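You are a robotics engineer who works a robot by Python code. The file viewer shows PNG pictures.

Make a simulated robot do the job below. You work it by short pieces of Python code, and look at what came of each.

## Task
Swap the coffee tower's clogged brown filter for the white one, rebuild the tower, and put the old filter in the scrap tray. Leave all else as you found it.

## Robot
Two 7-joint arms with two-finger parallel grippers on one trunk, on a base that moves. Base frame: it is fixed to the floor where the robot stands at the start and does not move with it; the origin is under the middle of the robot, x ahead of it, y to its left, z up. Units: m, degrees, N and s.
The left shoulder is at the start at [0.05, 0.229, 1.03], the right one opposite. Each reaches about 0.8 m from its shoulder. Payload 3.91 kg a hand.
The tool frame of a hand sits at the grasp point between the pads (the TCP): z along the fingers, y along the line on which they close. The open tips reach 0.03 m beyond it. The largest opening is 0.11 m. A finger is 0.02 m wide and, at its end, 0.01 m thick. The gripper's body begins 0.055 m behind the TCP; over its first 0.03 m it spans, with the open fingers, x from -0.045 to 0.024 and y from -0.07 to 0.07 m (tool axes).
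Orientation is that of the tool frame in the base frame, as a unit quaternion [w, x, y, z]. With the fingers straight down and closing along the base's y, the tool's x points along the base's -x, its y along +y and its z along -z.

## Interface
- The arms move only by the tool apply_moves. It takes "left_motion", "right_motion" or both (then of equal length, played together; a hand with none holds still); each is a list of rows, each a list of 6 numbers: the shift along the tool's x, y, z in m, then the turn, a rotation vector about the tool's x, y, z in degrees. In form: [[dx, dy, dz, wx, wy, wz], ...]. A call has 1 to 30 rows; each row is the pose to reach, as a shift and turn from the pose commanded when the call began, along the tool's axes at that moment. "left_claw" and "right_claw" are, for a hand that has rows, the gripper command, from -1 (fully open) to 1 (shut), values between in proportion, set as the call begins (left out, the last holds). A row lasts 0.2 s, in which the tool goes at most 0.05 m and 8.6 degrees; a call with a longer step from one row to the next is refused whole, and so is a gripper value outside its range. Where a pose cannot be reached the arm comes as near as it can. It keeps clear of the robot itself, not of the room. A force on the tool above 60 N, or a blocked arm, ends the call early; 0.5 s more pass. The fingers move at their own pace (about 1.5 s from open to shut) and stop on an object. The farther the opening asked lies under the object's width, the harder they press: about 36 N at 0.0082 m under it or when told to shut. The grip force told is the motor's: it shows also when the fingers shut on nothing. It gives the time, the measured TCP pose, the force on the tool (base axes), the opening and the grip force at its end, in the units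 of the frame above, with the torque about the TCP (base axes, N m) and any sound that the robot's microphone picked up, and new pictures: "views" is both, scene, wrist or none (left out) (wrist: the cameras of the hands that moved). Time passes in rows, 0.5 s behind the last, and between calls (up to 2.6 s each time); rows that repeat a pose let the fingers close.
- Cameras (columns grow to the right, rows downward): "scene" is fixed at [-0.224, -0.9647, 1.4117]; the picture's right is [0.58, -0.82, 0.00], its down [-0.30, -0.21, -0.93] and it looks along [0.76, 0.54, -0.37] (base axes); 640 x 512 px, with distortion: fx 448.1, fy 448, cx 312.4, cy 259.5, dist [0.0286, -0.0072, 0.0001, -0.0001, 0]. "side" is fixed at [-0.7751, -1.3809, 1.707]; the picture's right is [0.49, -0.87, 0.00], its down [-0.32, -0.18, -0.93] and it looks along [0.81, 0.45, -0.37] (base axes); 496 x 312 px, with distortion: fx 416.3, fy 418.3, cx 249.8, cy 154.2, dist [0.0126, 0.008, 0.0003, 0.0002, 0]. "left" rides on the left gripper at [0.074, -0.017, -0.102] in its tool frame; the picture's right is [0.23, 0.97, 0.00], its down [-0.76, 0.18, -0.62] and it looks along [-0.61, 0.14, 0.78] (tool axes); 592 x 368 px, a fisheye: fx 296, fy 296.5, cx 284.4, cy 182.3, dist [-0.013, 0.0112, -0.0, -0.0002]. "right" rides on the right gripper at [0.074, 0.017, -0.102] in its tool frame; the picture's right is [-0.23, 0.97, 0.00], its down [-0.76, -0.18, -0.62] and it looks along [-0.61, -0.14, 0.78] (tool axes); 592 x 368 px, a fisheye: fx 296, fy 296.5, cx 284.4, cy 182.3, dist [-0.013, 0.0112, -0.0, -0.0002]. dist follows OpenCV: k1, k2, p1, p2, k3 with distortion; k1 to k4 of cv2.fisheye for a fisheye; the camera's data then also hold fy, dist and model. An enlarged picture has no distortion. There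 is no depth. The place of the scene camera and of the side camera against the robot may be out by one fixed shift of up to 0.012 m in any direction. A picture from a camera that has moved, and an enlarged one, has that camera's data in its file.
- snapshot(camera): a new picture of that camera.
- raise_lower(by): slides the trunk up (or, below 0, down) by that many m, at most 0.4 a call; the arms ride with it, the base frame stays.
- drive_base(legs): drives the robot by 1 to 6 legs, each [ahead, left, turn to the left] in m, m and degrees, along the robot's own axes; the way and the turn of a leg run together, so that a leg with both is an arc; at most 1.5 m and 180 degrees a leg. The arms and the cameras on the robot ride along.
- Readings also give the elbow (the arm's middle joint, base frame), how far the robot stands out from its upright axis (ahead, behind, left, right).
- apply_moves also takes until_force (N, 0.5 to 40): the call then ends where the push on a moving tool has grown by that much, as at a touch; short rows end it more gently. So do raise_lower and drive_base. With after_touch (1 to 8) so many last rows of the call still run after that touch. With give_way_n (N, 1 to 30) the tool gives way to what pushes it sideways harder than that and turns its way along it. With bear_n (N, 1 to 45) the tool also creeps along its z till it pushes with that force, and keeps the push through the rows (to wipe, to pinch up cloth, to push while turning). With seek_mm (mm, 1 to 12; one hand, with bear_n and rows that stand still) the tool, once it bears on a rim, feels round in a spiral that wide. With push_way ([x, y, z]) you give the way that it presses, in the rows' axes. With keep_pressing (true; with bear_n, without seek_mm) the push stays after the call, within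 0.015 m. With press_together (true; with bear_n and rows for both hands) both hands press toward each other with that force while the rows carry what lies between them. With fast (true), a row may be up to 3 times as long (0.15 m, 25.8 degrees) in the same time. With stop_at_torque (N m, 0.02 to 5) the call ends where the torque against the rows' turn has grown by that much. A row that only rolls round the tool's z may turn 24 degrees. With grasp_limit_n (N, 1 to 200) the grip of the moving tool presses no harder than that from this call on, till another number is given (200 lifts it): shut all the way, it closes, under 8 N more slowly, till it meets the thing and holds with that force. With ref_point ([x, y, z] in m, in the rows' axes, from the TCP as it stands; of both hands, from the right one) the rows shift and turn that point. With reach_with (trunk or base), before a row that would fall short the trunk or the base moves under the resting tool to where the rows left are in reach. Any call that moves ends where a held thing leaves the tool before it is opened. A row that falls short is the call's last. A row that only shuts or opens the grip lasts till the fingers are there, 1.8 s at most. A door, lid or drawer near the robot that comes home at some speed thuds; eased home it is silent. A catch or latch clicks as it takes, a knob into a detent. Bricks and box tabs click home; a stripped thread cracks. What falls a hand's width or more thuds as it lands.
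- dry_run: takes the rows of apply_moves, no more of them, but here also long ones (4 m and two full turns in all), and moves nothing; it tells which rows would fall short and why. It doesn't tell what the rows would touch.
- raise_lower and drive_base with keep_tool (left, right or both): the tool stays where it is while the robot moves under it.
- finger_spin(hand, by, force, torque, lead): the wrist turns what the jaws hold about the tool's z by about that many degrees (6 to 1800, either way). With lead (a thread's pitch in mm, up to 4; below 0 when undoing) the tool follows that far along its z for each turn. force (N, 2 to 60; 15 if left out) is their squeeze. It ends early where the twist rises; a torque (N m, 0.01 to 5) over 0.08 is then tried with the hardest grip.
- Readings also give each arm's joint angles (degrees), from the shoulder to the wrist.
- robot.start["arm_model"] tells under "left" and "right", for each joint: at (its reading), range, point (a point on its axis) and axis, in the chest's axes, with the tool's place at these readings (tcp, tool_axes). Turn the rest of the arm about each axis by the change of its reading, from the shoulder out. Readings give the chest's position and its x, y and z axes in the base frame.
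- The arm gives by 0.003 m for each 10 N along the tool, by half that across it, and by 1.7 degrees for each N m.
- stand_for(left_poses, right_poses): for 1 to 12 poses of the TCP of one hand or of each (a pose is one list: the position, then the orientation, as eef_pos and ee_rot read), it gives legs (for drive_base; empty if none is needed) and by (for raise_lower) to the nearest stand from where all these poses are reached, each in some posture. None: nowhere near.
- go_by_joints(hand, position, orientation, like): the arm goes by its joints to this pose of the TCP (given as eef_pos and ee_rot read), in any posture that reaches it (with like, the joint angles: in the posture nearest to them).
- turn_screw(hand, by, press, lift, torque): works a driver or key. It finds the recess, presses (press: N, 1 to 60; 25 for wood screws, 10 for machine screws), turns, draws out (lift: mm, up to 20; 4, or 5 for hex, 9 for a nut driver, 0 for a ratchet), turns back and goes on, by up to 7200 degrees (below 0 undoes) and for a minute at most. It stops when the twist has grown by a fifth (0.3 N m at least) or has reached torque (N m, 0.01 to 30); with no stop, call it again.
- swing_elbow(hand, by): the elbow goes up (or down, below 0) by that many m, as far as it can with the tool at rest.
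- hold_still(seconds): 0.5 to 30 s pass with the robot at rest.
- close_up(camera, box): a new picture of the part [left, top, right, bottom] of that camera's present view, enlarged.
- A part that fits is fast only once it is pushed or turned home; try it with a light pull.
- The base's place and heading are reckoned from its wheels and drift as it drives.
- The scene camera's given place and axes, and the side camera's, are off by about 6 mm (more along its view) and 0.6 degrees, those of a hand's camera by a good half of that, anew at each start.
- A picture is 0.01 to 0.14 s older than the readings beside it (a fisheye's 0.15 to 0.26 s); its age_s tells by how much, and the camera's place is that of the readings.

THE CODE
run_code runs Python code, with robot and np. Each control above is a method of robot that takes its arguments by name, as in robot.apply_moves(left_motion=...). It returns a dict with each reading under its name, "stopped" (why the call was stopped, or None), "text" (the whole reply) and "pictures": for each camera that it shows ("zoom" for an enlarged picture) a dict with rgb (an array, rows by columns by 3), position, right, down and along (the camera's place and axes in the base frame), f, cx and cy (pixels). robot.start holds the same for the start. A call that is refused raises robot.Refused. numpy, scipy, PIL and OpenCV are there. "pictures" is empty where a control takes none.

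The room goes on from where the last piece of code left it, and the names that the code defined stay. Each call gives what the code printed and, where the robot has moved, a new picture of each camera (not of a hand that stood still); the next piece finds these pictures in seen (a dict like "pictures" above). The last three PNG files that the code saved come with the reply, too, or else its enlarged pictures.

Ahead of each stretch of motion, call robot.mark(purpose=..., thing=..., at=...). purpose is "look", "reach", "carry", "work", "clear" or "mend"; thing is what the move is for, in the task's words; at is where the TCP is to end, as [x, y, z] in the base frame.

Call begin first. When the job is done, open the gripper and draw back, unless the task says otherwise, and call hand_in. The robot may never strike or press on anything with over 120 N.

Request:
begin()

```text
The code runs in /workdir/runs/start0.
time: 0.0
left_eef_pos: [0.3087, 0.1721, 1.2242]
left_ee_rot: [0.001, -0.001, 1.0, -0.002]
left_ft_force: [-0.9, 0.2, 0.7]
left_torque: [0.02, 0.01, 0.02]
left_gripper_width: 0.1104
left_grip_force: 0.1
left_joint angles: [156.6, 35.2, -105.3, 88.4, -35.3, 115.2, -121.4]
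left_elbow: [0.1607, 0.3922, 1.2729]
right_eef_pos: [0.3882, -0.1468, 1.2266]
right_ee_rot: [0.0, 0.0, 1.0, 0.0]
right_ft_force: [-0.4, 0.0, 0.1]
right_torque: [0.0, 0.02, -0.01]
right_gripper_width: 0.11
right_grip_force: 0.0
right_joint angles: [148.9, 24.3, -107.8, 70.7, -41.5, 115.2, -131.0]
right_elbow: [0.2054, -0.3381, 1.2742]
trunk travel left (down, up): [-0.25, 0.253]
robot x, y, heading: [-0.0003, -0.0003, 0.1]
stands out: [0.437, 0.295, 0.461, 0.411]
chest position: [0.0005, -0.0, 1.0302]
chest axes: [[1.0, 0.0, 0.0], [0.0, 1.0, 0.0], [0.0, 0.0, 1.0]]
at 0 s; pictures: scene, right, left, side
```

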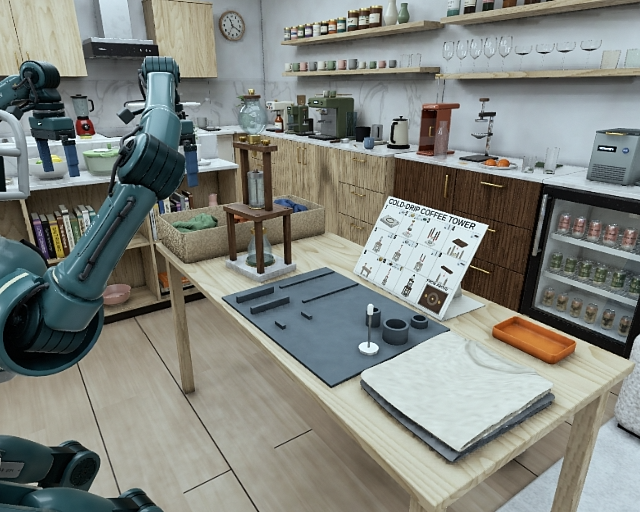

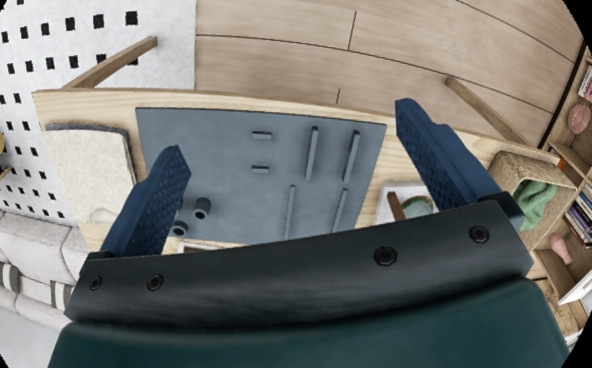

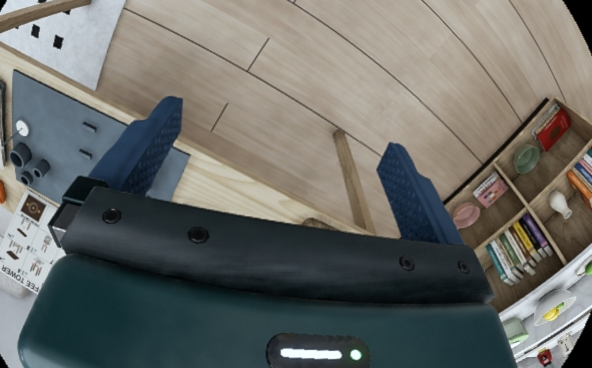

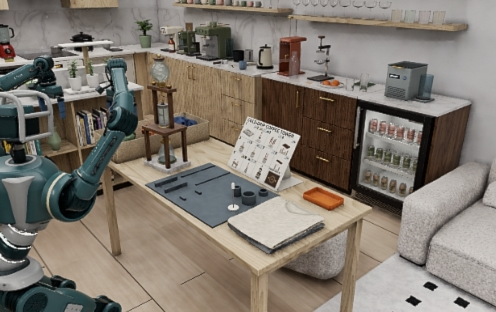

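```python
import numpy as np, cv2
from PIL import Image
def save(r,name,key='zoom'):
    Image.fromarray(r['pictures'][key]['rgb']).save(name)
r=robot.close_up(camera='scene',box=[345,185,500,325]); save(r,'card.png'); print(r['text']); print({k:(v if k!='rgb' else v.shape) for k,v in r['pictures']['zoom'].items()})
r=robot.close_up(camera='scene',box=[170,80,350,290]); save(r,'tower.png')
r=robot.close_up(camera='scene',box=[210,255,460,395]); save(r,'mat.png')
print(robot.start.keys()); print(robot.start['arm_model'])
```

```text
3.66 times; it has an f, cx and cy of its own
{'position': array([-0.224 , -0.9647,  1.4117]), 'right': array([ 0.5792, -0.8152,  0.    ]), 'down': array([-0.3016, -0.2143, -0.9291]), 'along': array([ 0.7573,  0.5381, -0.37  ]), 'f': 1639.5, 'cx': -81.3, 'cy': 272.4, 'age_s': 0.034, 'rgb': (512, 640, 3)}
dict_keys(['stopped', 'text', 'time', 'left_eef_pos', 'left_ee_rot', 'left_ft_force', 'left_torque', 'left_gripper_width', 'left_grip_force', 'left_joint angles', 'left_elbow', 'right_eef_pos', 'right_ee_rot', 'right_ft_force', 'right_torque', 'right_gripper_width', 'right_grip_force', 'right_joint angles', 'right_elbow', 'trunk travel left (down, up)', 'robot x, y, heading', 'stands out', 'chest position', 'chest axes', 'pictures', 'arm_model'])
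{'left': {'at': [156.58, 35.2, -105.27, 88.35, -35.32, 115.16, -121.4], 'range': [[-66.0, 170.0], [-23.0, 147.0], [-147.0, 147.0], [2.0, 144.0], [-164.0, 164.0], [-115.0, 115.0], [-172.0, 172.0]], 'point': [[0.05, 0.1646, 0.0], [0.05, 0.229, 0.0], [0.0802, 0.2826, 0.0697], [0.1599, 0.3919, 0.2406], [0.2115, 0.3298, 0.2963], [0.3077, 0.1725, 0.3834], [0.3078, 0.1724, 0.3284]], 'axis': [[0.0, -1.0, 0.0], [-0.9176, 0.0, 0.3974], [-0.3248, -0.5764, -0.7499], [0.8249, 0.2153, -0.5227], [-0.4719, 0.7714, -0.427], [0.853, 0.5218, 0.0001], [-0.0011, 0.0017, 1.0]], 'slides': [False, False, False, False, False, False, False], 'tcp': [0.3079, 0.1722, 0.1934], 'tool_axes': [[-1.0, -0.001, -0.0011], [-0.001, 1.0, -0.0017], [0.0011, -0.0017, -1.0]]}, 'right': {'at': [148.89, 24.29, -107.85, 70.67, -41.5, 115.16, -131.04], 'range': [[-66.0, 170.0], [-23.0, 147.0], [-147.0, 147.0], [2.0, 144.0], [-164.0, 164.0], [-115.0, 115.0], [-172.0, 172.0]], 'point': [[0.05, -0.1646, 0.0], [0.05, -0.229, 0.0], [0.0938, -0.2673, 0.0726], [0.2053, -0.3392, 0.2455], [0.2681, -0.2871, 0.2999], [0.3894, -0.1479, 0.3866], [0.3894, -0.1479, 0.3316]], 'axis': [[0.0, -1.0, 0.0], [0.8562, 0.0, -0.5166], [0.4709, -0.4113, 0.7804], [-0.7499, 0.2794, 0.5997], [0.5944, 0.6826, 0.4252], [-0.7542, 0.6567, 0.0], [0.0001, 0.0, -1.0]], 'slides': [False, False, False, False, False, False, False], 'tcp': [0.3894, -0.1479, 0.1966], 'tool_axes': [[-1.0, 0.0001, -0.0001], [0.0001, 1.0, 0.0], [0.0001, 0.0, -1.0]]}}
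at 0 s; pictures: card.png, tower.png, mat.png
```

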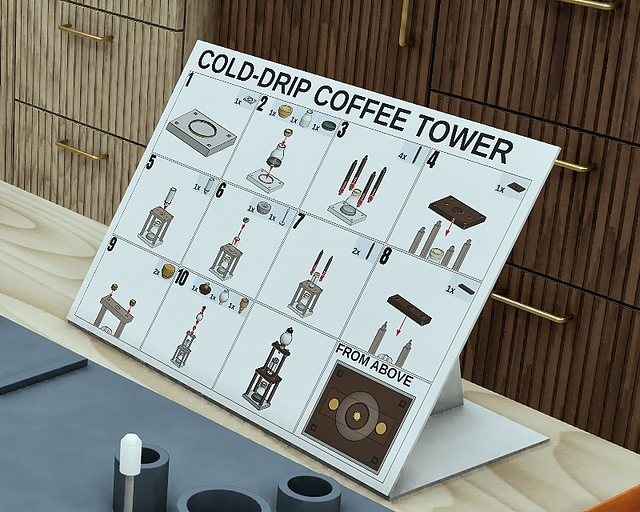

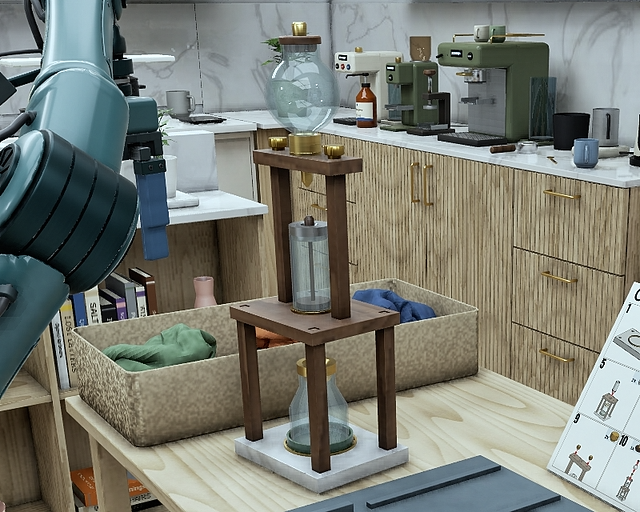

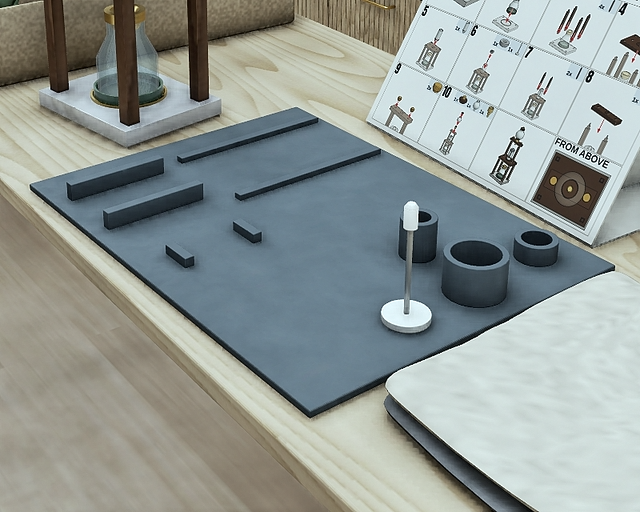

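```python
def zoom(cam,box,name):
    r=robot.close_up(camera=cam,box=box); save(r,name); return r['pictures']['zoom']
z=zoom('scene',[372,200,432,250],'a.png')
z=zoom('scene',[420,215,485,265],'b.png')
z=zoom('scene',[352,235,417,295],'c.png')
```

```text
at 0 s; pictures: a.png, b.png, c.png
```

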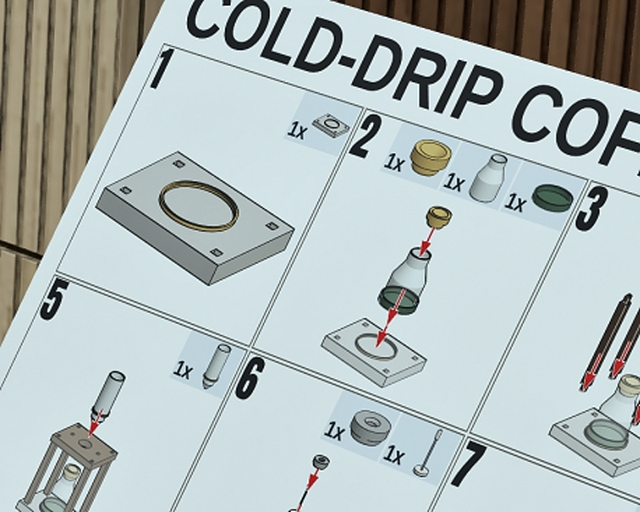

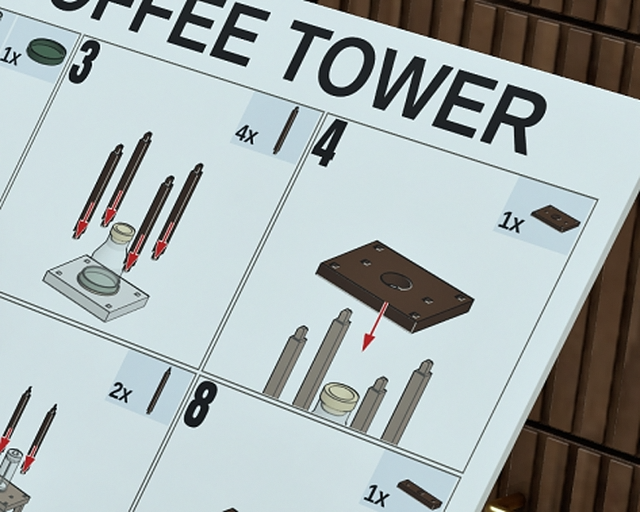

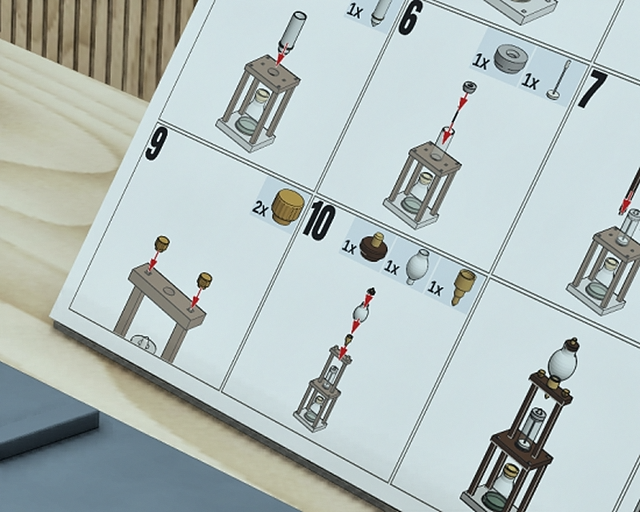

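```python
z=zoom('scene',[395,250,470,320],'a.png')
z=zoom('scene',[215,83,295,160],'b.png')
z=zoom('scene',[215,150,305,225],'c.png')
```

```text
at 0 s; pictures: a.png, b.png, c.png
```

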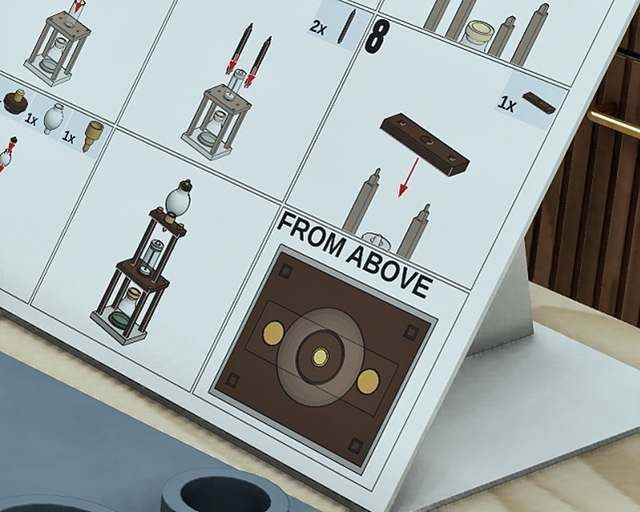

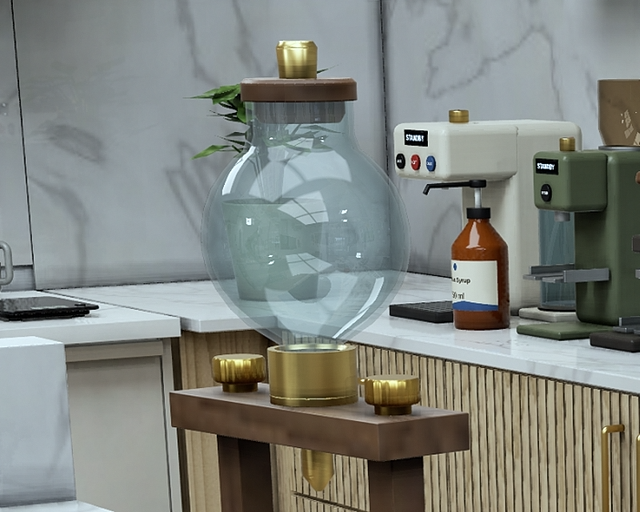

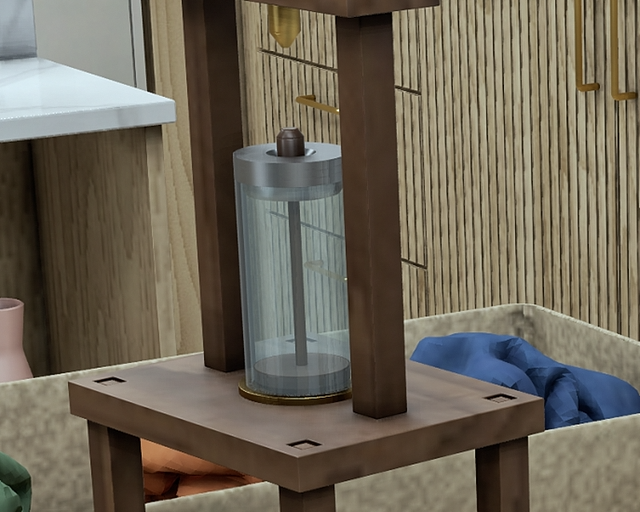

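```python
z=zoom('scene',[345,290,440,366],'a.png')
z=zoom('scene',[210,205,310,290],'b.png')
z=zoom('side',[130,45,210,185],'c.png')
for k,v in robot.start['pictures'].items(): print(k,{a:(b if a!='rgb' else b.shape) for a,b in v.items()})
```

```text
scene {'position': array([-0.224 , -0.9647,  1.4117]), 'right': array([ 0.5792, -0.8152,  0.    ]), 'down': array([-0.3016, -0.2143, -0.9291]), 'along': array([ 0.7573,  0.5381, -0.37  ]), 'f': 448.1, 'cx': 312.4, 'cy': 259.5, 'fy': 448.0, 'dist': array([ 0.0286, -0.0072,  0.0001, -0.0001,  0.    ]), 'model': 'radial', 'age_s': 0.034, 'rgb': (512, 640, 3)}
right {'position': array([ 0.3158, -0.1311,  1.3289]), 'right': array([2.284e-01, 9.736e-01, 6.000e-04]), 'down': array([ 0.7605, -0.1788,  0.6242]), 'along': array([ 0.6079, -0.1421, -0.7812]), 'f': 296.0, 'cx': 284.4, 'cy': 182.3, 'fy': 296.5, 'dist': array([-0.013 ,  0.0112, -0.    , -0.0002]), 'model': 'fisheye', 'age_s': 0.183, 'rgb': (368, 592, 3)}
left {'position': array([0.2344, 0.1543, 1.3252]), 'right': array([-2.279e-01,  9.737e-01, -4.000e-04]), 'down': array([0.7609, 0.1783, 0.6238]), 'along': array([ 0.6075,  0.1419, -0.7815]), 'f': 296.0, 'cx': 284.4, 'cy': 182.3, 'fy': 296.5, 'dist': array([-0.013 ,  0.0112, -0.    , -0.0002]), 'model': 'fisheye', 'age_s': 0.202, 'rgb': (368, 592, 3)}
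side {'position': array([-0.7751, -1.3809,  1.707 ]), 'right': array([ 0.4862, -0.8739,  0.    ]), 'down': array([-0.3238, -0.1801, -0.9288]), 'along': array([ 0.8117,  0.4516, -0.3705]), 'f': 416.3, 'cx': 249.8, 'cy': 154.2, 'fy': 418.3, 'dist': array([0.0126, 0.008 , 0.0003, 0.0002, 0.    ]), 'model': 'radial', 'age_s': 0.031, 'rgb': (312, 496, 3)}
at 0 s; pictures: a.png, b.png, c.png
```

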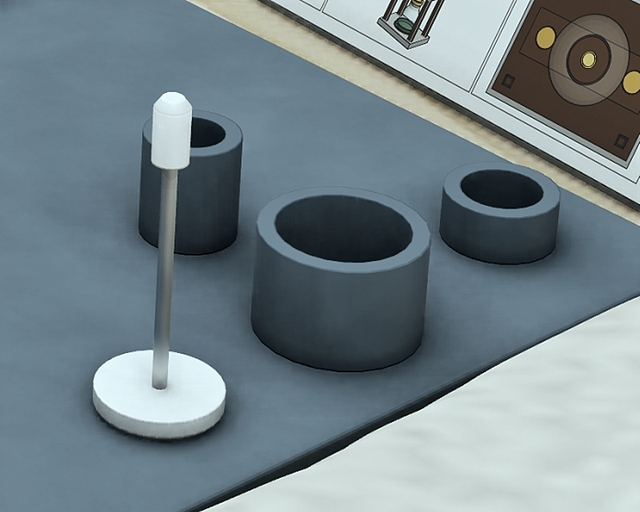

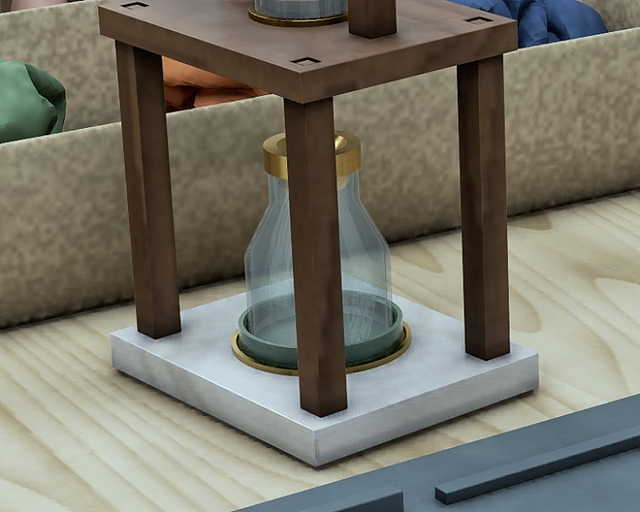

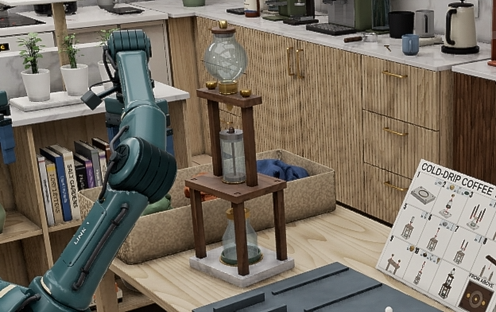

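```python
zr1=zoom('right',[230,100,450,260],'a.png')
zr2=zoom('right',[120,90,300,260],'b.png')
zl1=zoom('left',[0,60,160,240],'c.png')
for v in (zr1,zr2,zl1): print({a:(b if a!='rgb' else b.shape) for a,b in v.items()})
```

```text
{'position': array([ 0.3158, -0.1311,  1.3289]), 'right': array([2.284e-01, 9.736e-01, 6.000e-04]), 'down': array([ 0.7605, -0.1788,  0.6242]), 'along': array([ 0.6079, -0.1421, -0.7812]), 'f': 705.2, 'cx': 134.7, 'cy': 302.4, 'age_s': 0.183, 'rgb': (592, 592, 3)}
{'position': array([ 0.3158, -0.1311,  1.3289]), 'right': array([2.284e-01, 9.736e-01, 6.000e-04]), 'down': array([ 0.7605, -0.1788,  0.6242]), 'along': array([ 0.6079, -0.1421, -0.7812]), 'f': 842.9, 'cx': 545.9, 'cy': 321.6, 'age_s': 0.183, 'rgb': (592, 592, 3)}
{'position': array([0.2344, 0.1543, 1.3252]), 'right': array([-2.279e-01,  9.737e-01, -4.000e-04]), 'down': array([0.7609, 0.1783, 0.6238]), 'along': array([ 0.6075,  0.1419, -0.7815]), 'f': 519.4, 'cx': 825.5, 'cy': 395.8, 'age_s': 0.202, 'rgb': (592, 592, 3)}
at 0 s; pictures: a.png, b.png, c.png
```

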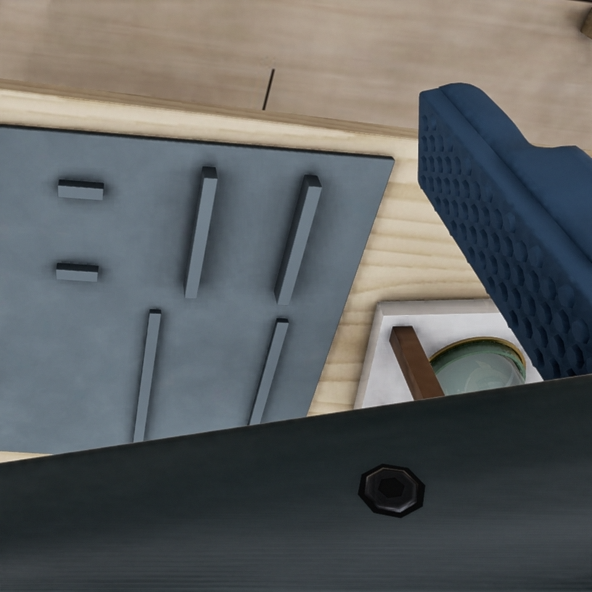

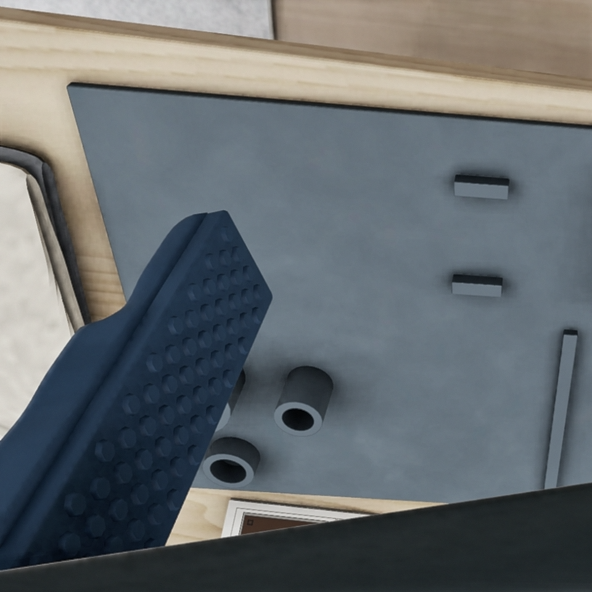

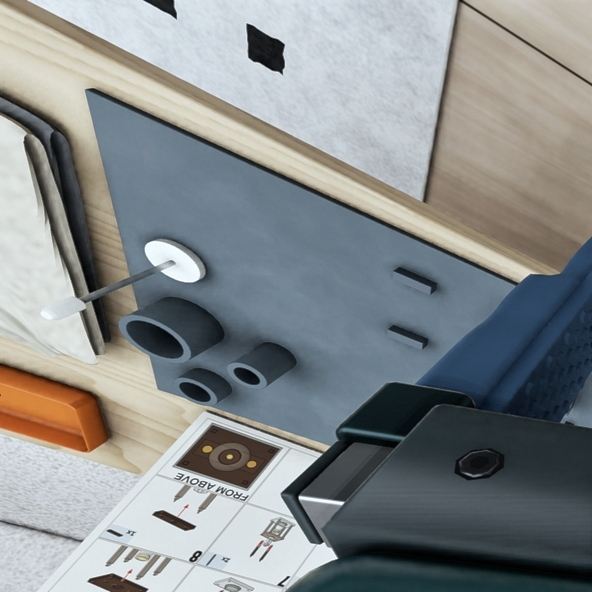

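```python
from scipy.spatial.transform import Rotation as Rot
from scipy.optimize import least_squares
def ray(p,u,v):
    if 'dist' in p and p.get('model')=='fisheye':
        K=np.array([[p['f'],0,p['cx']],[0,p['fy'],p['cy']],[0,0,1.]])
        x,y=cv2.fisheye.undistortPoints(np.array([[[u,v]]],float),K,np.array(p['dist'],float))[0,0]
    elif 'dist' in p:
        K=np.array([[p['f'],0,p['cx']],[0,p['fy'],p['cy']],[0,0,1.]])
        x,y=cv2.undistortPoints(np.array([[[u,v]]],float),K,np.array(p['dist'],float))[0,0]
    else:
        x=(u-p['cx'])/p['f']; y=(v-p['cy'])/p['f']
    d=p['right']*x+p['down']*y+p['along']
    return np.array(p['position']),d/np.linalg.norm(d)
def proj(p,X):
    X=np.atleast_2d(np.array(X,float))-p['position']
    c=np.stack([X@p['right'],X@p['down'],X@p['along']],1)
    if 'dist' in p:
        K=np.array([[p['f'],0,p['cx']],[0,p['fy'],p['cy']],[0,0,1.]])
        if p['model']=='fisheye':
            return cv2.fisheye.projectPoints(c[None],np.zeros(3),np.zeros(3),K,np.array(p['dist'],float))[0][0]
        return cv2.projectPoints(c,np.zeros(3),np.zeros(3),K,np.array(p['dist'],float))[0][:,0]
    return np.stack([c[:,0]/c[:,2]*p['f']+p['cx'],c[:,1]/c[:,2]*p['f']+p['cy']],1)
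def tri(*obs):
    A=np.zeros((3,3));b=np.zeros(3);R=[]
    for p,u,v in obs:
        o,d=ray(p,u,v);M=np.eye(3)-np.outer(d,d);A+=M;b+=M@o;R.append((o,M))
    X=np.linalg.solve(A,b)
    return X.round(4),[round(float(np.linalg.norm(M@(X-o))),4) for o,M in R]
def onz(p,u,v,z):
    o,d=ray(p,u,v);return (o+d*(z-o[2])/d[2]).round(4)
zm=zoom('scene',[210,255,460,395],'mat.png')
zh=zoom('scene',[345,290,440,366],'hold.png')
zb=zoom('scene',[210,205,310,290],'base.png')
zg=zoom('scene',[215,83,295,160],'globe.png')
zc=zoom('scene',[215,150,305,225],'cham.png')
print('mat NL',tri((zm,30,185),(zr1,394,158)))
print('mat NR',tri((zm,310,414),(zr2,68,86),(zl1,86,90)))
print('mat NR',tri((zr2,68,86),(zl1,86,90)))
print('mat FR',tri((zm,615,268),(zl1,157,390)))
print('ring tall',tri((zh,192,131),(zr2,298,419),(zl1,247,375)))
print('ring tall',tri((zr2,298,419),(zl1,247,375)))
print('ring small',tri((zh,501,188),(zr2,229,470),(zl1,197,391)))
print('ring small',tri((zr2,229,470),(zl1,197,391)))
print('ring big',tri((zh,343,229),(zl1,154,337)))
print('filter top',tri((zh,172,96),(zl1,43,315)))
print('filter base',tri((zh,160,386),(zl1,173,263)))
print('base corner',tri((zb,315,431),(zr1,378,304)))
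import os
for f in ['mat.png','hold.png','base.png','globe.png','cham.png']: os.remove(f)
```

```text
mat NL (array([0.6548, 0.0229, 0.7652]), [0.0065, 0.0065])
mat NR (array([ 0.4759, -0.5122,  0.7642]), [0.0083, 0.003, 0.0058])
mat NR (array([ 0.4764, -0.5204,  0.7511]), [0.0, 0.0])
mat FR (array([ 0.8788, -0.6465,  0.7644]), [0.0063, 0.0063])
ring tall (array([ 0.7741, -0.4586,  0.8128]), [0.009, 0.0008, 0.0082])
ring tall (array([ 0.7793, -0.4648,  0.801 ]), [0.0033, 0.0033])
ring small (array([ 0.8457, -0.5663,  0.7876]), [0.0095, 0.0008, 0.0087])
ring small (array([ 0.8559, -0.5782,  0.7714]), [0.0033, 0.0033])
ring big (array([ 0.7393, -0.5437,  0.811 ]), [0.0091, 0.0091])
filter top (array([ 0.6489, -0.5134,  0.8993]), [0.008, 0.008])
filter base (array([ 0.6522, -0.5128,  0.7755]), [0.0076, 0.0076])
base corner (array([0.808 , 0.0009, 0.7846]), [0.0097, 0.0097])
at 0 s; pictures: 019_zoom.png, 020_zoom.png, 021_zoom.png
```

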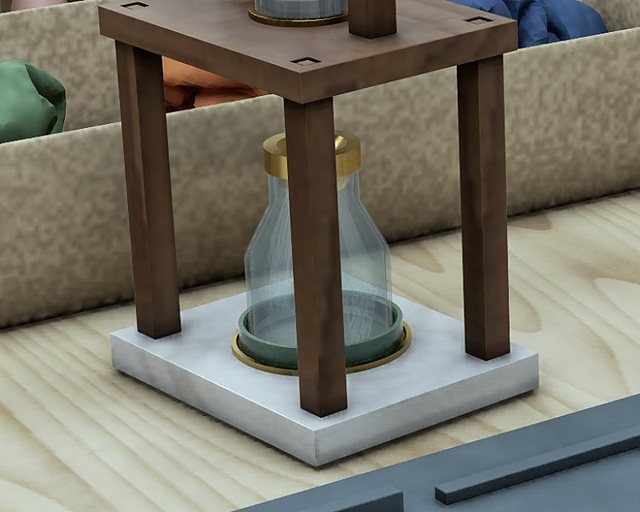

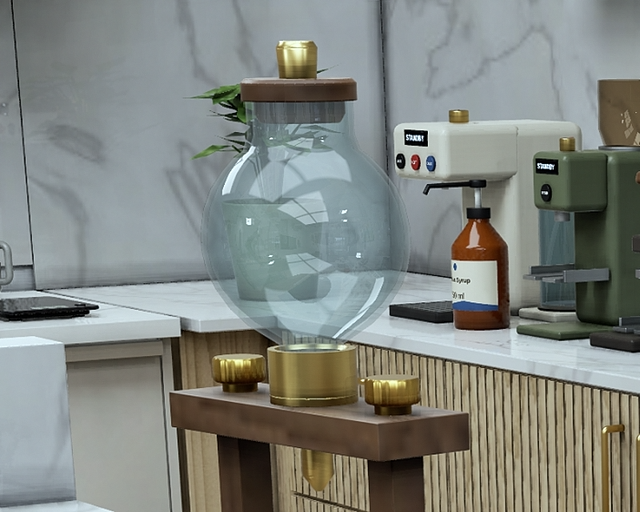

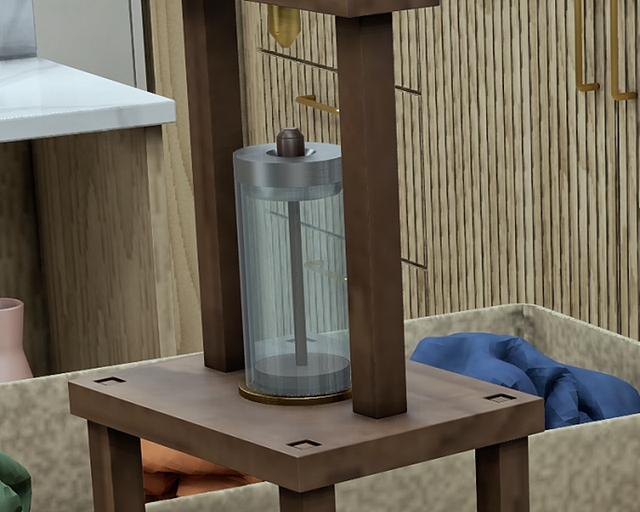

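```python
zf1=zoom('scene',[150,110,240,195],'a.png')
zf2=zoom('scene',[10,105,110,190],'b.png')
zs1=zoom('side',[140,155,300,225],'c.png')
for z in (0.772,):
    for uv in [(110,332),(315,431),(538,353)]:
        print(onz(zb,*uv,z))
```

```text
[0.886  0.2351 0.772 ]
[0.8447 0.0241 0.772 ]
[ 1.0161 -0.0091  0.772 ]
at 0 s; pictures: a.png, b.png, c.png
```

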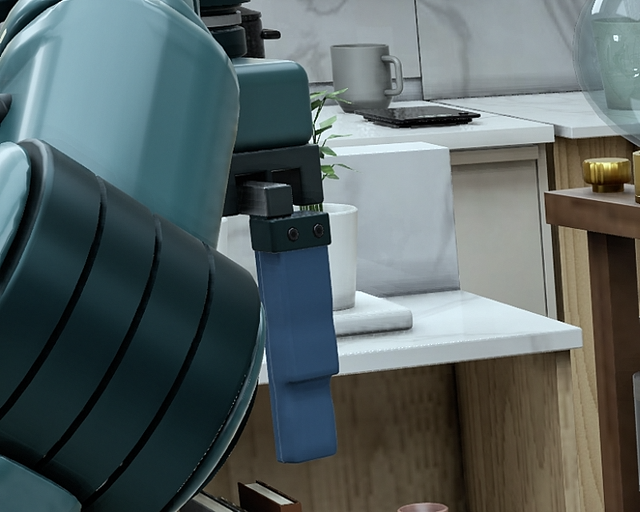

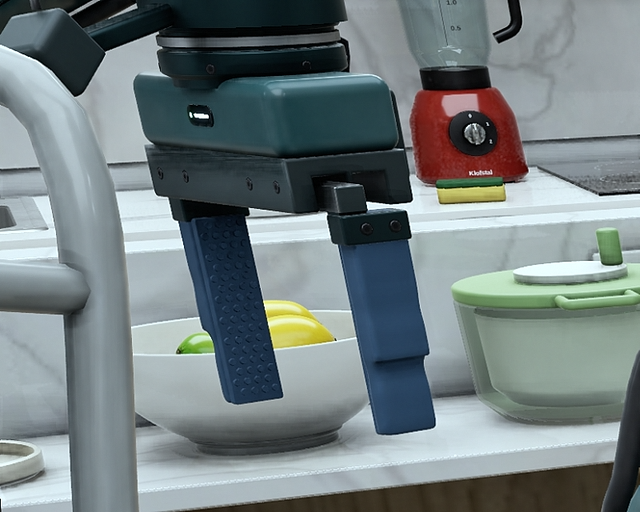

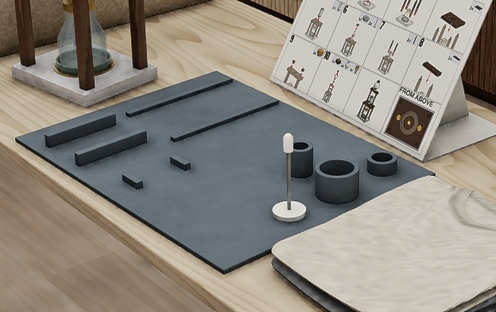

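```python
print(proj(zf1,[[0.3782,-0.2118,1.1966],[0.3982,-0.2118,1.1966],[0.3782,-0.2018,1.1966]]))
print(proj(zf2,[[0.2987,0.2273,1.1942],[0.3187,0.2273,1.1942],[0.2987,0.107,1.1942],[0.3187,0.107,1.1942]]))
zs2=zoom('side',[130,45,210,185],'c.png')
def crop(p,box,name,s=4):
    im=Image.fromarray(p['rgb']).crop(box); im=im.resize((im.width*s,im.height*s),Image.BICUBIC); im.save(name)
zr3=zoom('right',[360,170,460,235],'a.png')
zs3=zoom('side',[140,115,200,178],'b.png')
zs4=zoom('side',[135,50,195,135],'c.png')
```

```text
[[263.57926878 488.24074016]
 [308.45709201 477.68571152]
 [244.59479075 484.45215597]]
[[208.19098826 415.81976987]
 [257.67012284 408.21749502]
 [361.1295555  450.77576248]
 [411.43867834 442.21709478]]
at 0 s; pictures: a.png, b.png, c.png
```

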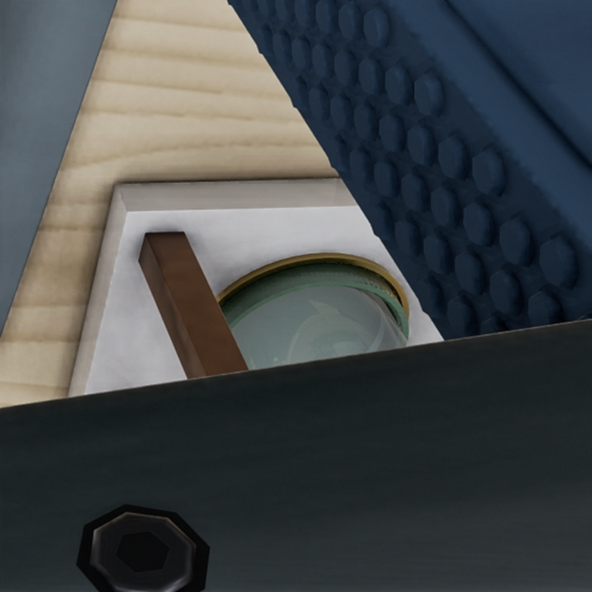

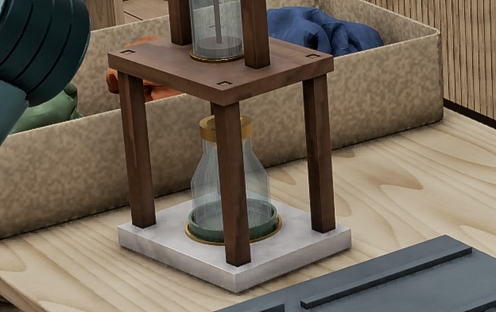

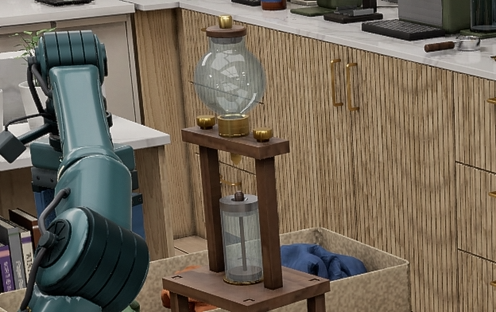

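```python
def corr(p,c):
    q=dict(p); R=Rot.from_rotvec(c[3:6]).as_matrix()
    q['position']=p['position']+c[:3]
    for k in ('right','down','along'): q[k]=R@p[k]
    return q
def corr_local(p,c):
    q=dict(p); M=np.stack([p['right'],p['down'],p['along']],1)
    q['position']=p['position']+M@c[:3]
    M2=M@Rot.from_rotvec(c[3:6]).as_matrix()
    q['right'],q['down'],q['along']=M2.T
    return q
P0=dict(zt=0.75,zm=0.755,tx=0.9,ty=0.08,tyaw=-0.2,bw=0.095,bd=0.08,zb=0.775,pw=0.09,pd=0.075,zp=0.97,zp0=0.955,
        mx=0.476,my=-0.52,myaw=-0.32,mL=0.57,mD=0.42,
        r1x=.78,r1y=-.465,r1z=.80,r2x=.85,r2y=-.57,r2z=.78,r3x=.74,r3y=-.55,r3z=.8,fx=.65,fy=-.52,fz=.89,fbz=.765,
        bmw=0.085,bmd=0.022,zbm=1.17,zbm0=1.15)
def TW(P,a,b,z):
    c,s=np.cos(P['tyaw']),np.sin(P['tyaw']); return [P['tx']+c*a-s*b,P['ty']+s*a+c*b,z]
def MT(P,a,b,z):
    c,s=np.cos(P['myaw']),np.sin(P['myaw']); return [P['mx']+c*a-s*b,P['my']+s*a+c*b,z]
OBS=[] # (cam, pic, fn, u, v, sigma)
def ob(cam,p,fn,u,v,s=1.5): OBS.append((cam,p,fn,u,v,s))
ob('scene',zf1,lambda P:[0.3882,-0.2108,1.1966],308,460,4)
ob('scene',zf2,lambda P:[0.3087,0.2273,1.1942],256,402,4)
ob('scene',zf2,lambda P:[0.3087,0.108,1.1942],407,432,4)
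fNL=lambda P:MT(P,0,P['mL'],P['zm']); fNR=lambda P:MT(P,0,0,P['zm']); fFR=lambda P:MT(P,P['mD'],0,P['zm']); fFL=lambda P:MT(P,P['mD'],P['mL'],P['zm'])
ob('scene',zm,fNL,30,185);ob('right',zr1,fNL,394,159);ob('side',zs1,fNL,15,139)
ob('scene',zm,fNR,310,413);ob('right',zr2,fNR,68,86);ob('left',zl1,fNR,86,90);ob('side',zs1,fNR,224,270)
ob('scene',zm,fFR,615,267);ob('left',zl1,fFR,157,390,2);ob('side',zs1,fFR,435,172,2)
ob('scene',zm,fFL,297,107);ob('side',zs1,fFL,217,71)
f1=lambda P:[P['r1x'],P['r1y'],P['r1z']];f2=lambda P:[P['r2x'],P['r2y'],P['r2z']];f3=lambda P:[P['r3x'],P['r3y'],P['r3z']]
ob('scene',zh,f1,192,132,2);ob('right',zr2,f1,298,419);ob('left',zl1,f1,247,375)
ob('scene',zh,f2,501,189);ob('right',zr2,f2,229,470);ob('left',zl1,f2,197,391);ob('side',zs1,f2,382,158)
ob('scene',zh,f3,343,229);ob('left',zl1,f3,154,337);ob('side',zs1,f3,337,168)
ft=lambda P:[P['fx'],P['fy'],P['fz']];fb=lambda P:[P['fx'],P['fy'],P['fbz']]
ob('scene',zh,ft,173,96,2);ob('left',zl1,ft,43,315,2);ob('side',zs1,ft,288,135)
ob('scene',zh,fb,160,386,2);ob('left',zl1,fb,173,263);ob('side',zs1,fb,289,209)
# tower base
b1=lambda P:TW(P,-P['bd'],-P['bw'],P['zb']);b2=lambda P:TW(P,-P['bd'],P['bw'],P['zb']);b3=lambda P:TW(P,P['bd'],-P['bw'],P['zb'])
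b1l=lambda P:TW(P,-P['bd'],-P['bw'],P['zt'])
ob('scene',zb,b1,315,431);ob('scene',zb,b2,110,332);ob('scene',zb,b3,538,353);ob('scene',zb,b1l,316,467)
ob('right',zr3,b1,126,211,2);ob('right',zr3,b1l,115,184,2)
ob('side',zs3,b1,235,273);ob('side',zs3,b2,118,226);ob('side',zs3,b3,351,228);ob('side',zs3,b1l,235,292)
p1=lambda P:TW(P,-P['pd'],-P['pw'],P['zp']);p2=lambda P:TW(P,-P['pd'],P['pw'],P['zp']);p3=lambda P:TW(P,P['pd'],-P['pw'],P['zp']);p1l=lambda P:TW(P,-P['pd'],-P['pw'],P['zp0'])
ob('scene',zc,p1,300,458);ob('scene',zc,p2,68,381);ob('scene',zc,p3,543,398);ob('scene',zc,p1l,301,492)
ob('side',zs3,p1,222,91);ob('side',zs3,p2,108,54);ob('side',zs3,p3,333,56)
t1=lambda P:TW(P,-P['bmd'],-P['bmw'],P['zbm']);t2=lambda P:TW(P,-P['bmd'],P['bmw'],P['zbm']);t3=lambda P:TW(P,P['bmd'],-P['bmw'],P['zbm']);t1l=lambda P:TW(P,-P['bmd'],-P['bmw'],P['zbm0'])
ob('scene',zg,t1,383,422,2);ob('scene',zg,t2,170,392);ob('scene',zg,t3,468,413);ob('scene',zg,t1l,384,461,2)
ob('side',zs4,t1,257,147,2);ob('side',zs4,t2,182,129);ob('side',zs4,t3,289,140)
CAMS=['scene','side','right','left']
def fit(P0,OBS,extra=None):
    keys=list(P0)
    def unpack(x):
        return dict(zip(keys,x[:len(keys)])),{c:x[len(keys)+6*i:len(keys)+6*i+6] for i,c in enumerate(CAMS)}
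    def res(x):
        P,C=unpack(x);r=[]
        for cam,p,fn,u,v,s in OBS:
            r+=list((proj(corr_local(p,C[cam]),fn(P))[0]-[u,v])/s)
        for c in CAMS:
            sp,sr=(0.008,0.007) if c in('scene','side') else (0.0025,0.004)
            r+=list(C[c][:3]/sp)+list(C[c][3:]/sr)
        r.append((P['zm']-P['zt']-0.004)/0.002)
        if extra: r+=extra(P)
        return np.array(r)
    x0=np.r_[[P0[k] for k in keys],np.zeros(24)]
    s=least_squares(res,x0,x_scale=0.01,loss='soft_l1',f_scale=2)
    P,C=unpack(s.x); cov=np.linalg.pinv(s.jac.T@s.jac); sd=dict(zip(keys,np.sqrt(np.diag(cov))))
    return P,C,sd,s.fun
P,C,sd,fun=fit(P0,OBS)
for k in P: print(k,round(P[k],4),'+-',round(sd[k],4))
for c in C: print(c,C[c][:3].round(4),np.degrees(C[c][3:]).round(2))
print(fun[:2*len(OBS)].reshape(-1,2).round(1).tolist())
```

```text
zt 0.7617 +- 0.0031
zm 0.7662 +- 0.0028
tx 0.9127 +- 0.0045
ty 0.0935 +- 0.0036
tyaw -0.1952 +- 0.0057
bw 0.1049 +- 0.001
bd 0.0848 +- 0.0007
zb 0.784 +- 0.003
pw 0.1002 +- 0.001
pd 0.0774 +- 0.0007
zp 0.9923 +- 0.0022
zp0 0.9752 +- 0.0023
mx 0.4717 +- 0.0024
my -0.5086 +- 0.0024
myaw -0.3187 +- 0.003
mL 0.5598 +- 0.003
mD 0.42 +- 0.0025
r1x 0.7674 +- 0.0033
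r1y -0.4544 +- 0.0025
r1z 0.8146 +- 0.0026
r2x 0.8385 +- 0.0038
r2y -0.5611 +- 0.0028
r2z 0.7895 +- 0.0029
r3x 0.733 +- 0.0033
r3y -0.5389 +- 0.0026
r3z 0.8127 +- 0.0027
fx 0.6441 +- 0.0028
fy -0.5089 +- 0.0024
fz 0.8993 +- 0.0022
fbz 0.7774 +- 0.0027
bmw 0.0893 +- 0.0011
bmd 0.0262 +- 0.0006
zbm 1.211 +- 0.0016
zbm0 1.1933 +- 0.0018
scene [-0.0061  0.0111  0.0023] [ 0.19 -0.19  0.23]
side [ 0.0011  0.0023 -0.0022] [-0.13  0.07  0.08]
right [-0.0005 -0.0008  0.0033] [ 0.13 -0.   -0.03]
left [-0.0002  0.001  -0.0012] [-0.01 -0.13 -0.15]
[[0.1, 0.6], [-0.1, -0.3], [0.3, 0.1], [-0.4, -0.0], [-0.4, 0.5], [0.0, -0.4], [-0.0, -0.3], [0.1, 0.3], [0.0, -0.7], [-0.3, 0.6], [0.4, -0.6], [0.9, -0.7], [0.4, 0.7], [-0.3, 0.2], [-0.3, -0.1], [0.0, 0.0], [-0.0, -0.4], [-0.1, 0.6], [0.0, 0.3], [0.3, -0.1], [-0.3, 0.5], [-0.2, -0.6], [-0.1, 0.3], [-0.3, 1.0], [-0.4, -0.1], [0.3, -0.1], [0.8, 0.6], [-0.2, -0.5], [-0.2, 0.1], [-0.6, -0.9], [0.1, 0.2], [-0.3, -0.4], [0.1, 0.5], [0.1, -0.3], [0.3, -0.6], [0.2, -0.0], [-0.3, -0.3], [-0.0, 0.7], [-0.4, 0.1], [-0.1, -0.1], [1.0, 0.4], [-0.5, -0.2], [0.4, 0.2], [0.3, 0.5], [0.0, -0.0], [0.6, -0.2], [-0.3, -0.7], [-0.0, -0.1], [-0.4, 0.6], [0.1, -0.7], [-0.1, 0.0], [-0.1, 0.0], [1.3, 0.0], [-0.6, 0.0], [-0.3, 0.4]]
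at 0 s; pictures: none, as the robot has not moved
```

```python
def S(p): return corr_local(p,C['scene'])
def onax(p,u,v,xy):
    o,d=ray(p,u,v); n=np.array([xy[0]-o[0],xy[1]-o[1],0]); n/=np.linalg.norm(n)
    t=(np.array([xy[0],xy[1],0])-o)@n/(d@n); X=o+t*d
    rr=np.array([n[1],-n[0],0])
    return round(float((X-np.array([xy[0],xy[1],0]))@rr),4),round(float(X[2]),4)
ax=(P['tx'],P['ty'])
for n,u,v in [('knob top L',276,42),('knob top R',317,42),('knob bot L',278,78),('lid top L',240,82),('lid top R',356,82),('lid bot L',241,98),('lid bot R',357,97),('plug L',254,119),('plug R',345,119),('neck L',247,110),('neck R',353,110),('neck end L',249,138),('neck end R',355,138),('globe L',202,238),('globe R',411,235),('globe low L',262,338),('globe low R',361,338),('collar top L',267,348),('collar top R',357,347),('collar bot L',270,400),('collar bot R',358,399),('nozzle L',302,470),('nozzle R',333,470),('tip',318,490)]:
    print(n,onax(S(zg),u,v,ax))
for n,u,v in [('fil top',290,128),('fil L',276,140),('fil R',304,140),('lid top L',233,153),('lid bot L',235,177),('glass bot L',246,385),('ring L',238,390),('stem',295,250),('stem bot',302,365),('disc L',252,368),('disc R',350,368),('nozzle tip',285,48)]:
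    print(n,onax(S(zc),u,v,ax))
for s,pts in [(1,[(211,358),(264,358),(212,378),(222,388),(258,388)]),(-1,[(364,379),(420,379),(365,400),(373,410),(411,410)])]:
    for b in (0.06,0.065):
        xy=TW(P,0,s*b,0)[:2]
        print(s,b,[onax(S(zg),u,v,xy) for u,v in pts])
print('white',[onax(S(zh),u,v,(P['fx'],P['fy'])) for u,v in [(173,93),(154,110),(191,110),(151,163),(189,163),(160,200),(175,200),(93,386),(226,386),(93,402),(160,386)]])
print('r1',[onax(S(zh),u,v,(P['r1x'],P['r1y'])) for u,v in [(142,133),(243,133),(226,133),(139,230)]])
print('r2',[onax(S(zh),u,v,(P['r2x'],P['r2y'])) for u,v in [(443,189),(561,191),(460,189),(544,189),(440,235)]])
print('r3',[onax(S(zh),u,v,(P['r3x'],P['r3y'])) for u,v in [(257,229),(431,231),(275,229),(412,229),(252,320)]])
zt=zoom('scene',[480,305,590,375],'tray.png')
zq=zoom('scene',[225,262,365,338],'rails.png')
zk=zoom('scene',[230,128,284,160],'nuts.png')
```

```text
knob top L (-0.0097, 1.38)
knob top R (0.0099, 1.3799)
knob bot L (-0.0097, 1.3637)
lid top L (-0.0279, 1.3621)
lid top R (0.0277, 1.3616)
lid bot L (-0.0279, 1.3548)
lid bot R (0.0279, 1.3548)
plug L (-0.0223, 1.3451)
plug R (0.0216, 1.3447)
neck L (-0.0254, 1.3493)
neck R (0.0257, 1.3488)
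neck end L (-0.0252, 1.3365)
neck end R (0.026, 1.3359)
globe L (-0.0508, 1.2903)
globe R (0.0514, 1.2903)
globe low L (-0.0244, 1.2424)
globe low R (0.0245, 1.2415)
collar top L (-0.0222, 1.2375)
collar top R (0.0223, 1.2372)
collar bot L (-0.0222, 1.2122)
collar bot R (0.0217, 1.2118)
nozzle L (-0.0081, 1.1774)
nozzle R (0.0074, 1.177)
tip (-0.0006, 1.1672)
fil top (0.0, 1.1271)
fil L (-0.0072, 1.1213)
fil R (0.0067, 1.1209)
lid top L (-0.0289, 1.1154)
lid bot L (-0.0286, 1.1033)
glass bot L (-0.0292, 0.9959)
ring L (-0.0334, 0.9935)
stem (-0.0006, 1.0653)
stem bot (-0.0, 1.0054)
disc L (-0.0256, 1.0048)
disc R (0.0245, 1.0029)
nozzle tip (-0.0004, 1.1666)
1 0.06 [(-0.0163, 1.228), (0.0106, 1.2274), (-0.0164, 1.218), (-0.0117, 1.2129), (0.0067, 1.2125)]
1 0.065 [(-0.0135, 1.2276), (0.0135, 1.227), (-0.0136, 1.2176), (-0.0088, 1.2124), (0.0095, 1.212)]
-1 0.06 [(-0.011, 1.2271), (0.0161, 1.2266), (-0.011, 1.2171), (-0.0073, 1.2123), (0.0111, 1.212)]
-1 0.065 [(-0.014, 1.2276), (0.013, 1.2271), (-0.014, 1.2176), (-0.0104, 1.2128), (0.0081, 1.2125)]
white [(-0.0002, 0.9004), (-0.0068, 0.893), (0.0065, 0.894), (-0.007, 0.8714), (0.0067, 0.8724), (-0.0031, 0.8564), (0.0023, 0.8568), (-0.0249, 0.7752), (0.0245, 0.7795), (-0.0246, 0.7682), (0.0001, 0.7774)]
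r1 [(-0.0204, 0.8126), (0.0207, 0.8156), (0.0138, 0.8151), (-0.0199, 0.767)]
r2 [(-0.0233, 0.7864), (0.0239, 0.792), (-0.0165, 0.7873), (0.0171, 0.7919), (-0.0229, 0.7646)]
r3 [(-0.0329, 0.8091), (0.0333, 0.8156), (-0.0259, 0.8099), (0.0261, 0.8157), (-0.0327, 0.7681)]
at 0 s; pictures: tray.png, rails.png, nuts.png
```

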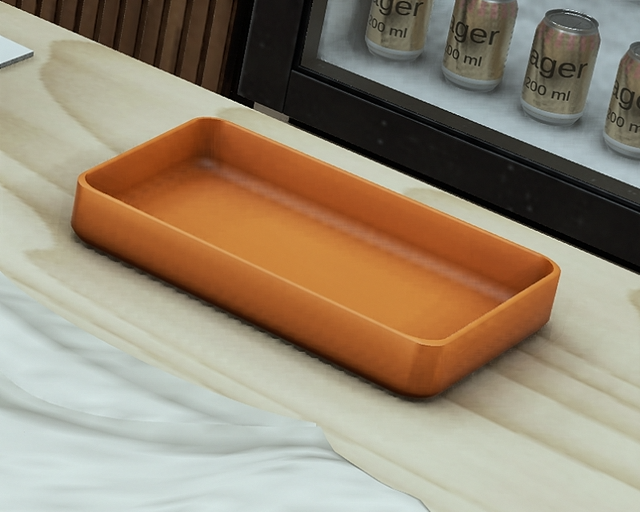

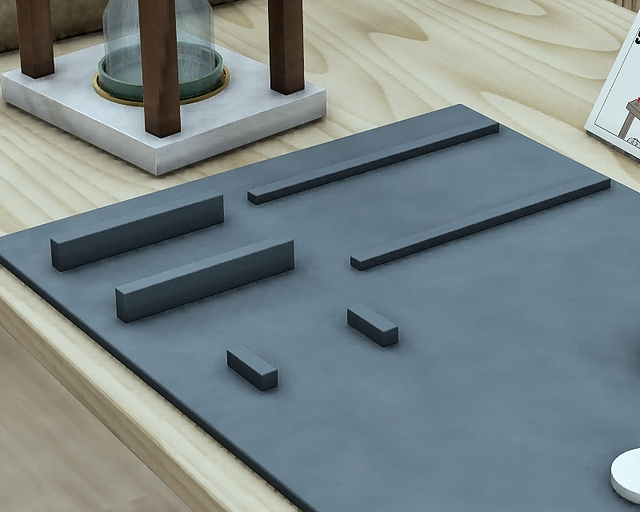

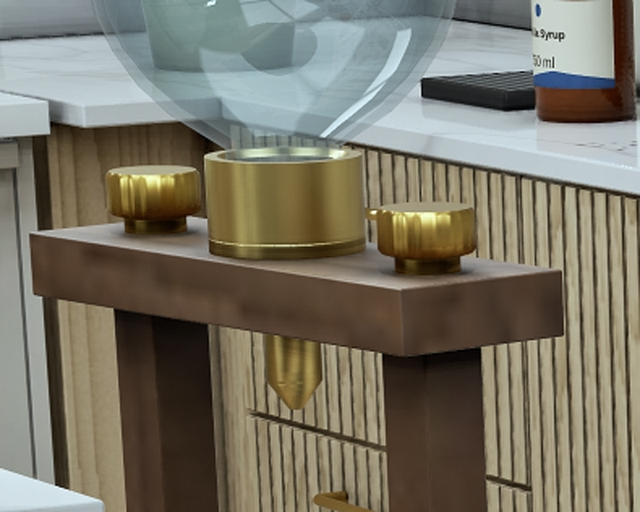

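```python
def zoomup(cam,box,name,sub=None,s=3):
    r=robot.close_up(camera=cam,box=box); p=r['pictures']['zoom']
    im=Image.fromarray(p['rgb'])
    if sub: im=im.crop(sub); im=im.resize((im.width*s,im.height*s),Image.LANCZOS)
    im.save(name); return p
z5=zoomup('scene',[372,228,402,252],'a.png')
z6=zoomup('scene',[396,234,420,256],'b.png')
z10=zoomup('scene',[380,252,408,274],'c.png')
print([onax(S(zb),u,v,ax) for u,v in [(263,148),(361,146),(264,167),(312,147)]])
for u,v in [(80,178),(205,115),(562,266),(432,346)]: print(onz(S(zt),u,v,0.762+0.028))
for u,v in [(72,232),(420,398),(551,318)]: print(onz(S(zt),u,v,0.762))
sc=S(robot.start['pictures']['scene'])
for n,u,v in [('table NL',156,243),('table NR',432,513),('table FR',634,364),('card L',352,270),('card R',441,322)]: print(n,onz(sc,u,v,0.762))
```

```text
[(-0.0291, 0.9106), (0.0292, 0.9092), (-0.0291, 0.8987), (-0.0, 0.9099)]
[ 0.9075 -0.7408  0.79  ]
[ 1.0022 -0.773   0.79  ]
[ 0.9487 -0.9293  0.79  ]
[ 0.8505 -0.8947  0.79  ]
[ 0.9073 -0.7412  0.762 ]
[ 0.8555 -0.8943  0.762 ]
[ 0.9529 -0.9298  0.762 ]
table NL [0.8616 0.6448 0.762 ]
table NR [ 0.3028 -0.8107  0.762 ]
table FR [ 0.9705 -1.0518  0.762 ]
card L [ 1.0844 -0.1984  0.762 ]
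card R [ 0.9005 -0.6025  0.762 ]
at 0 s; pictures: a.png, b.png, c.png
```

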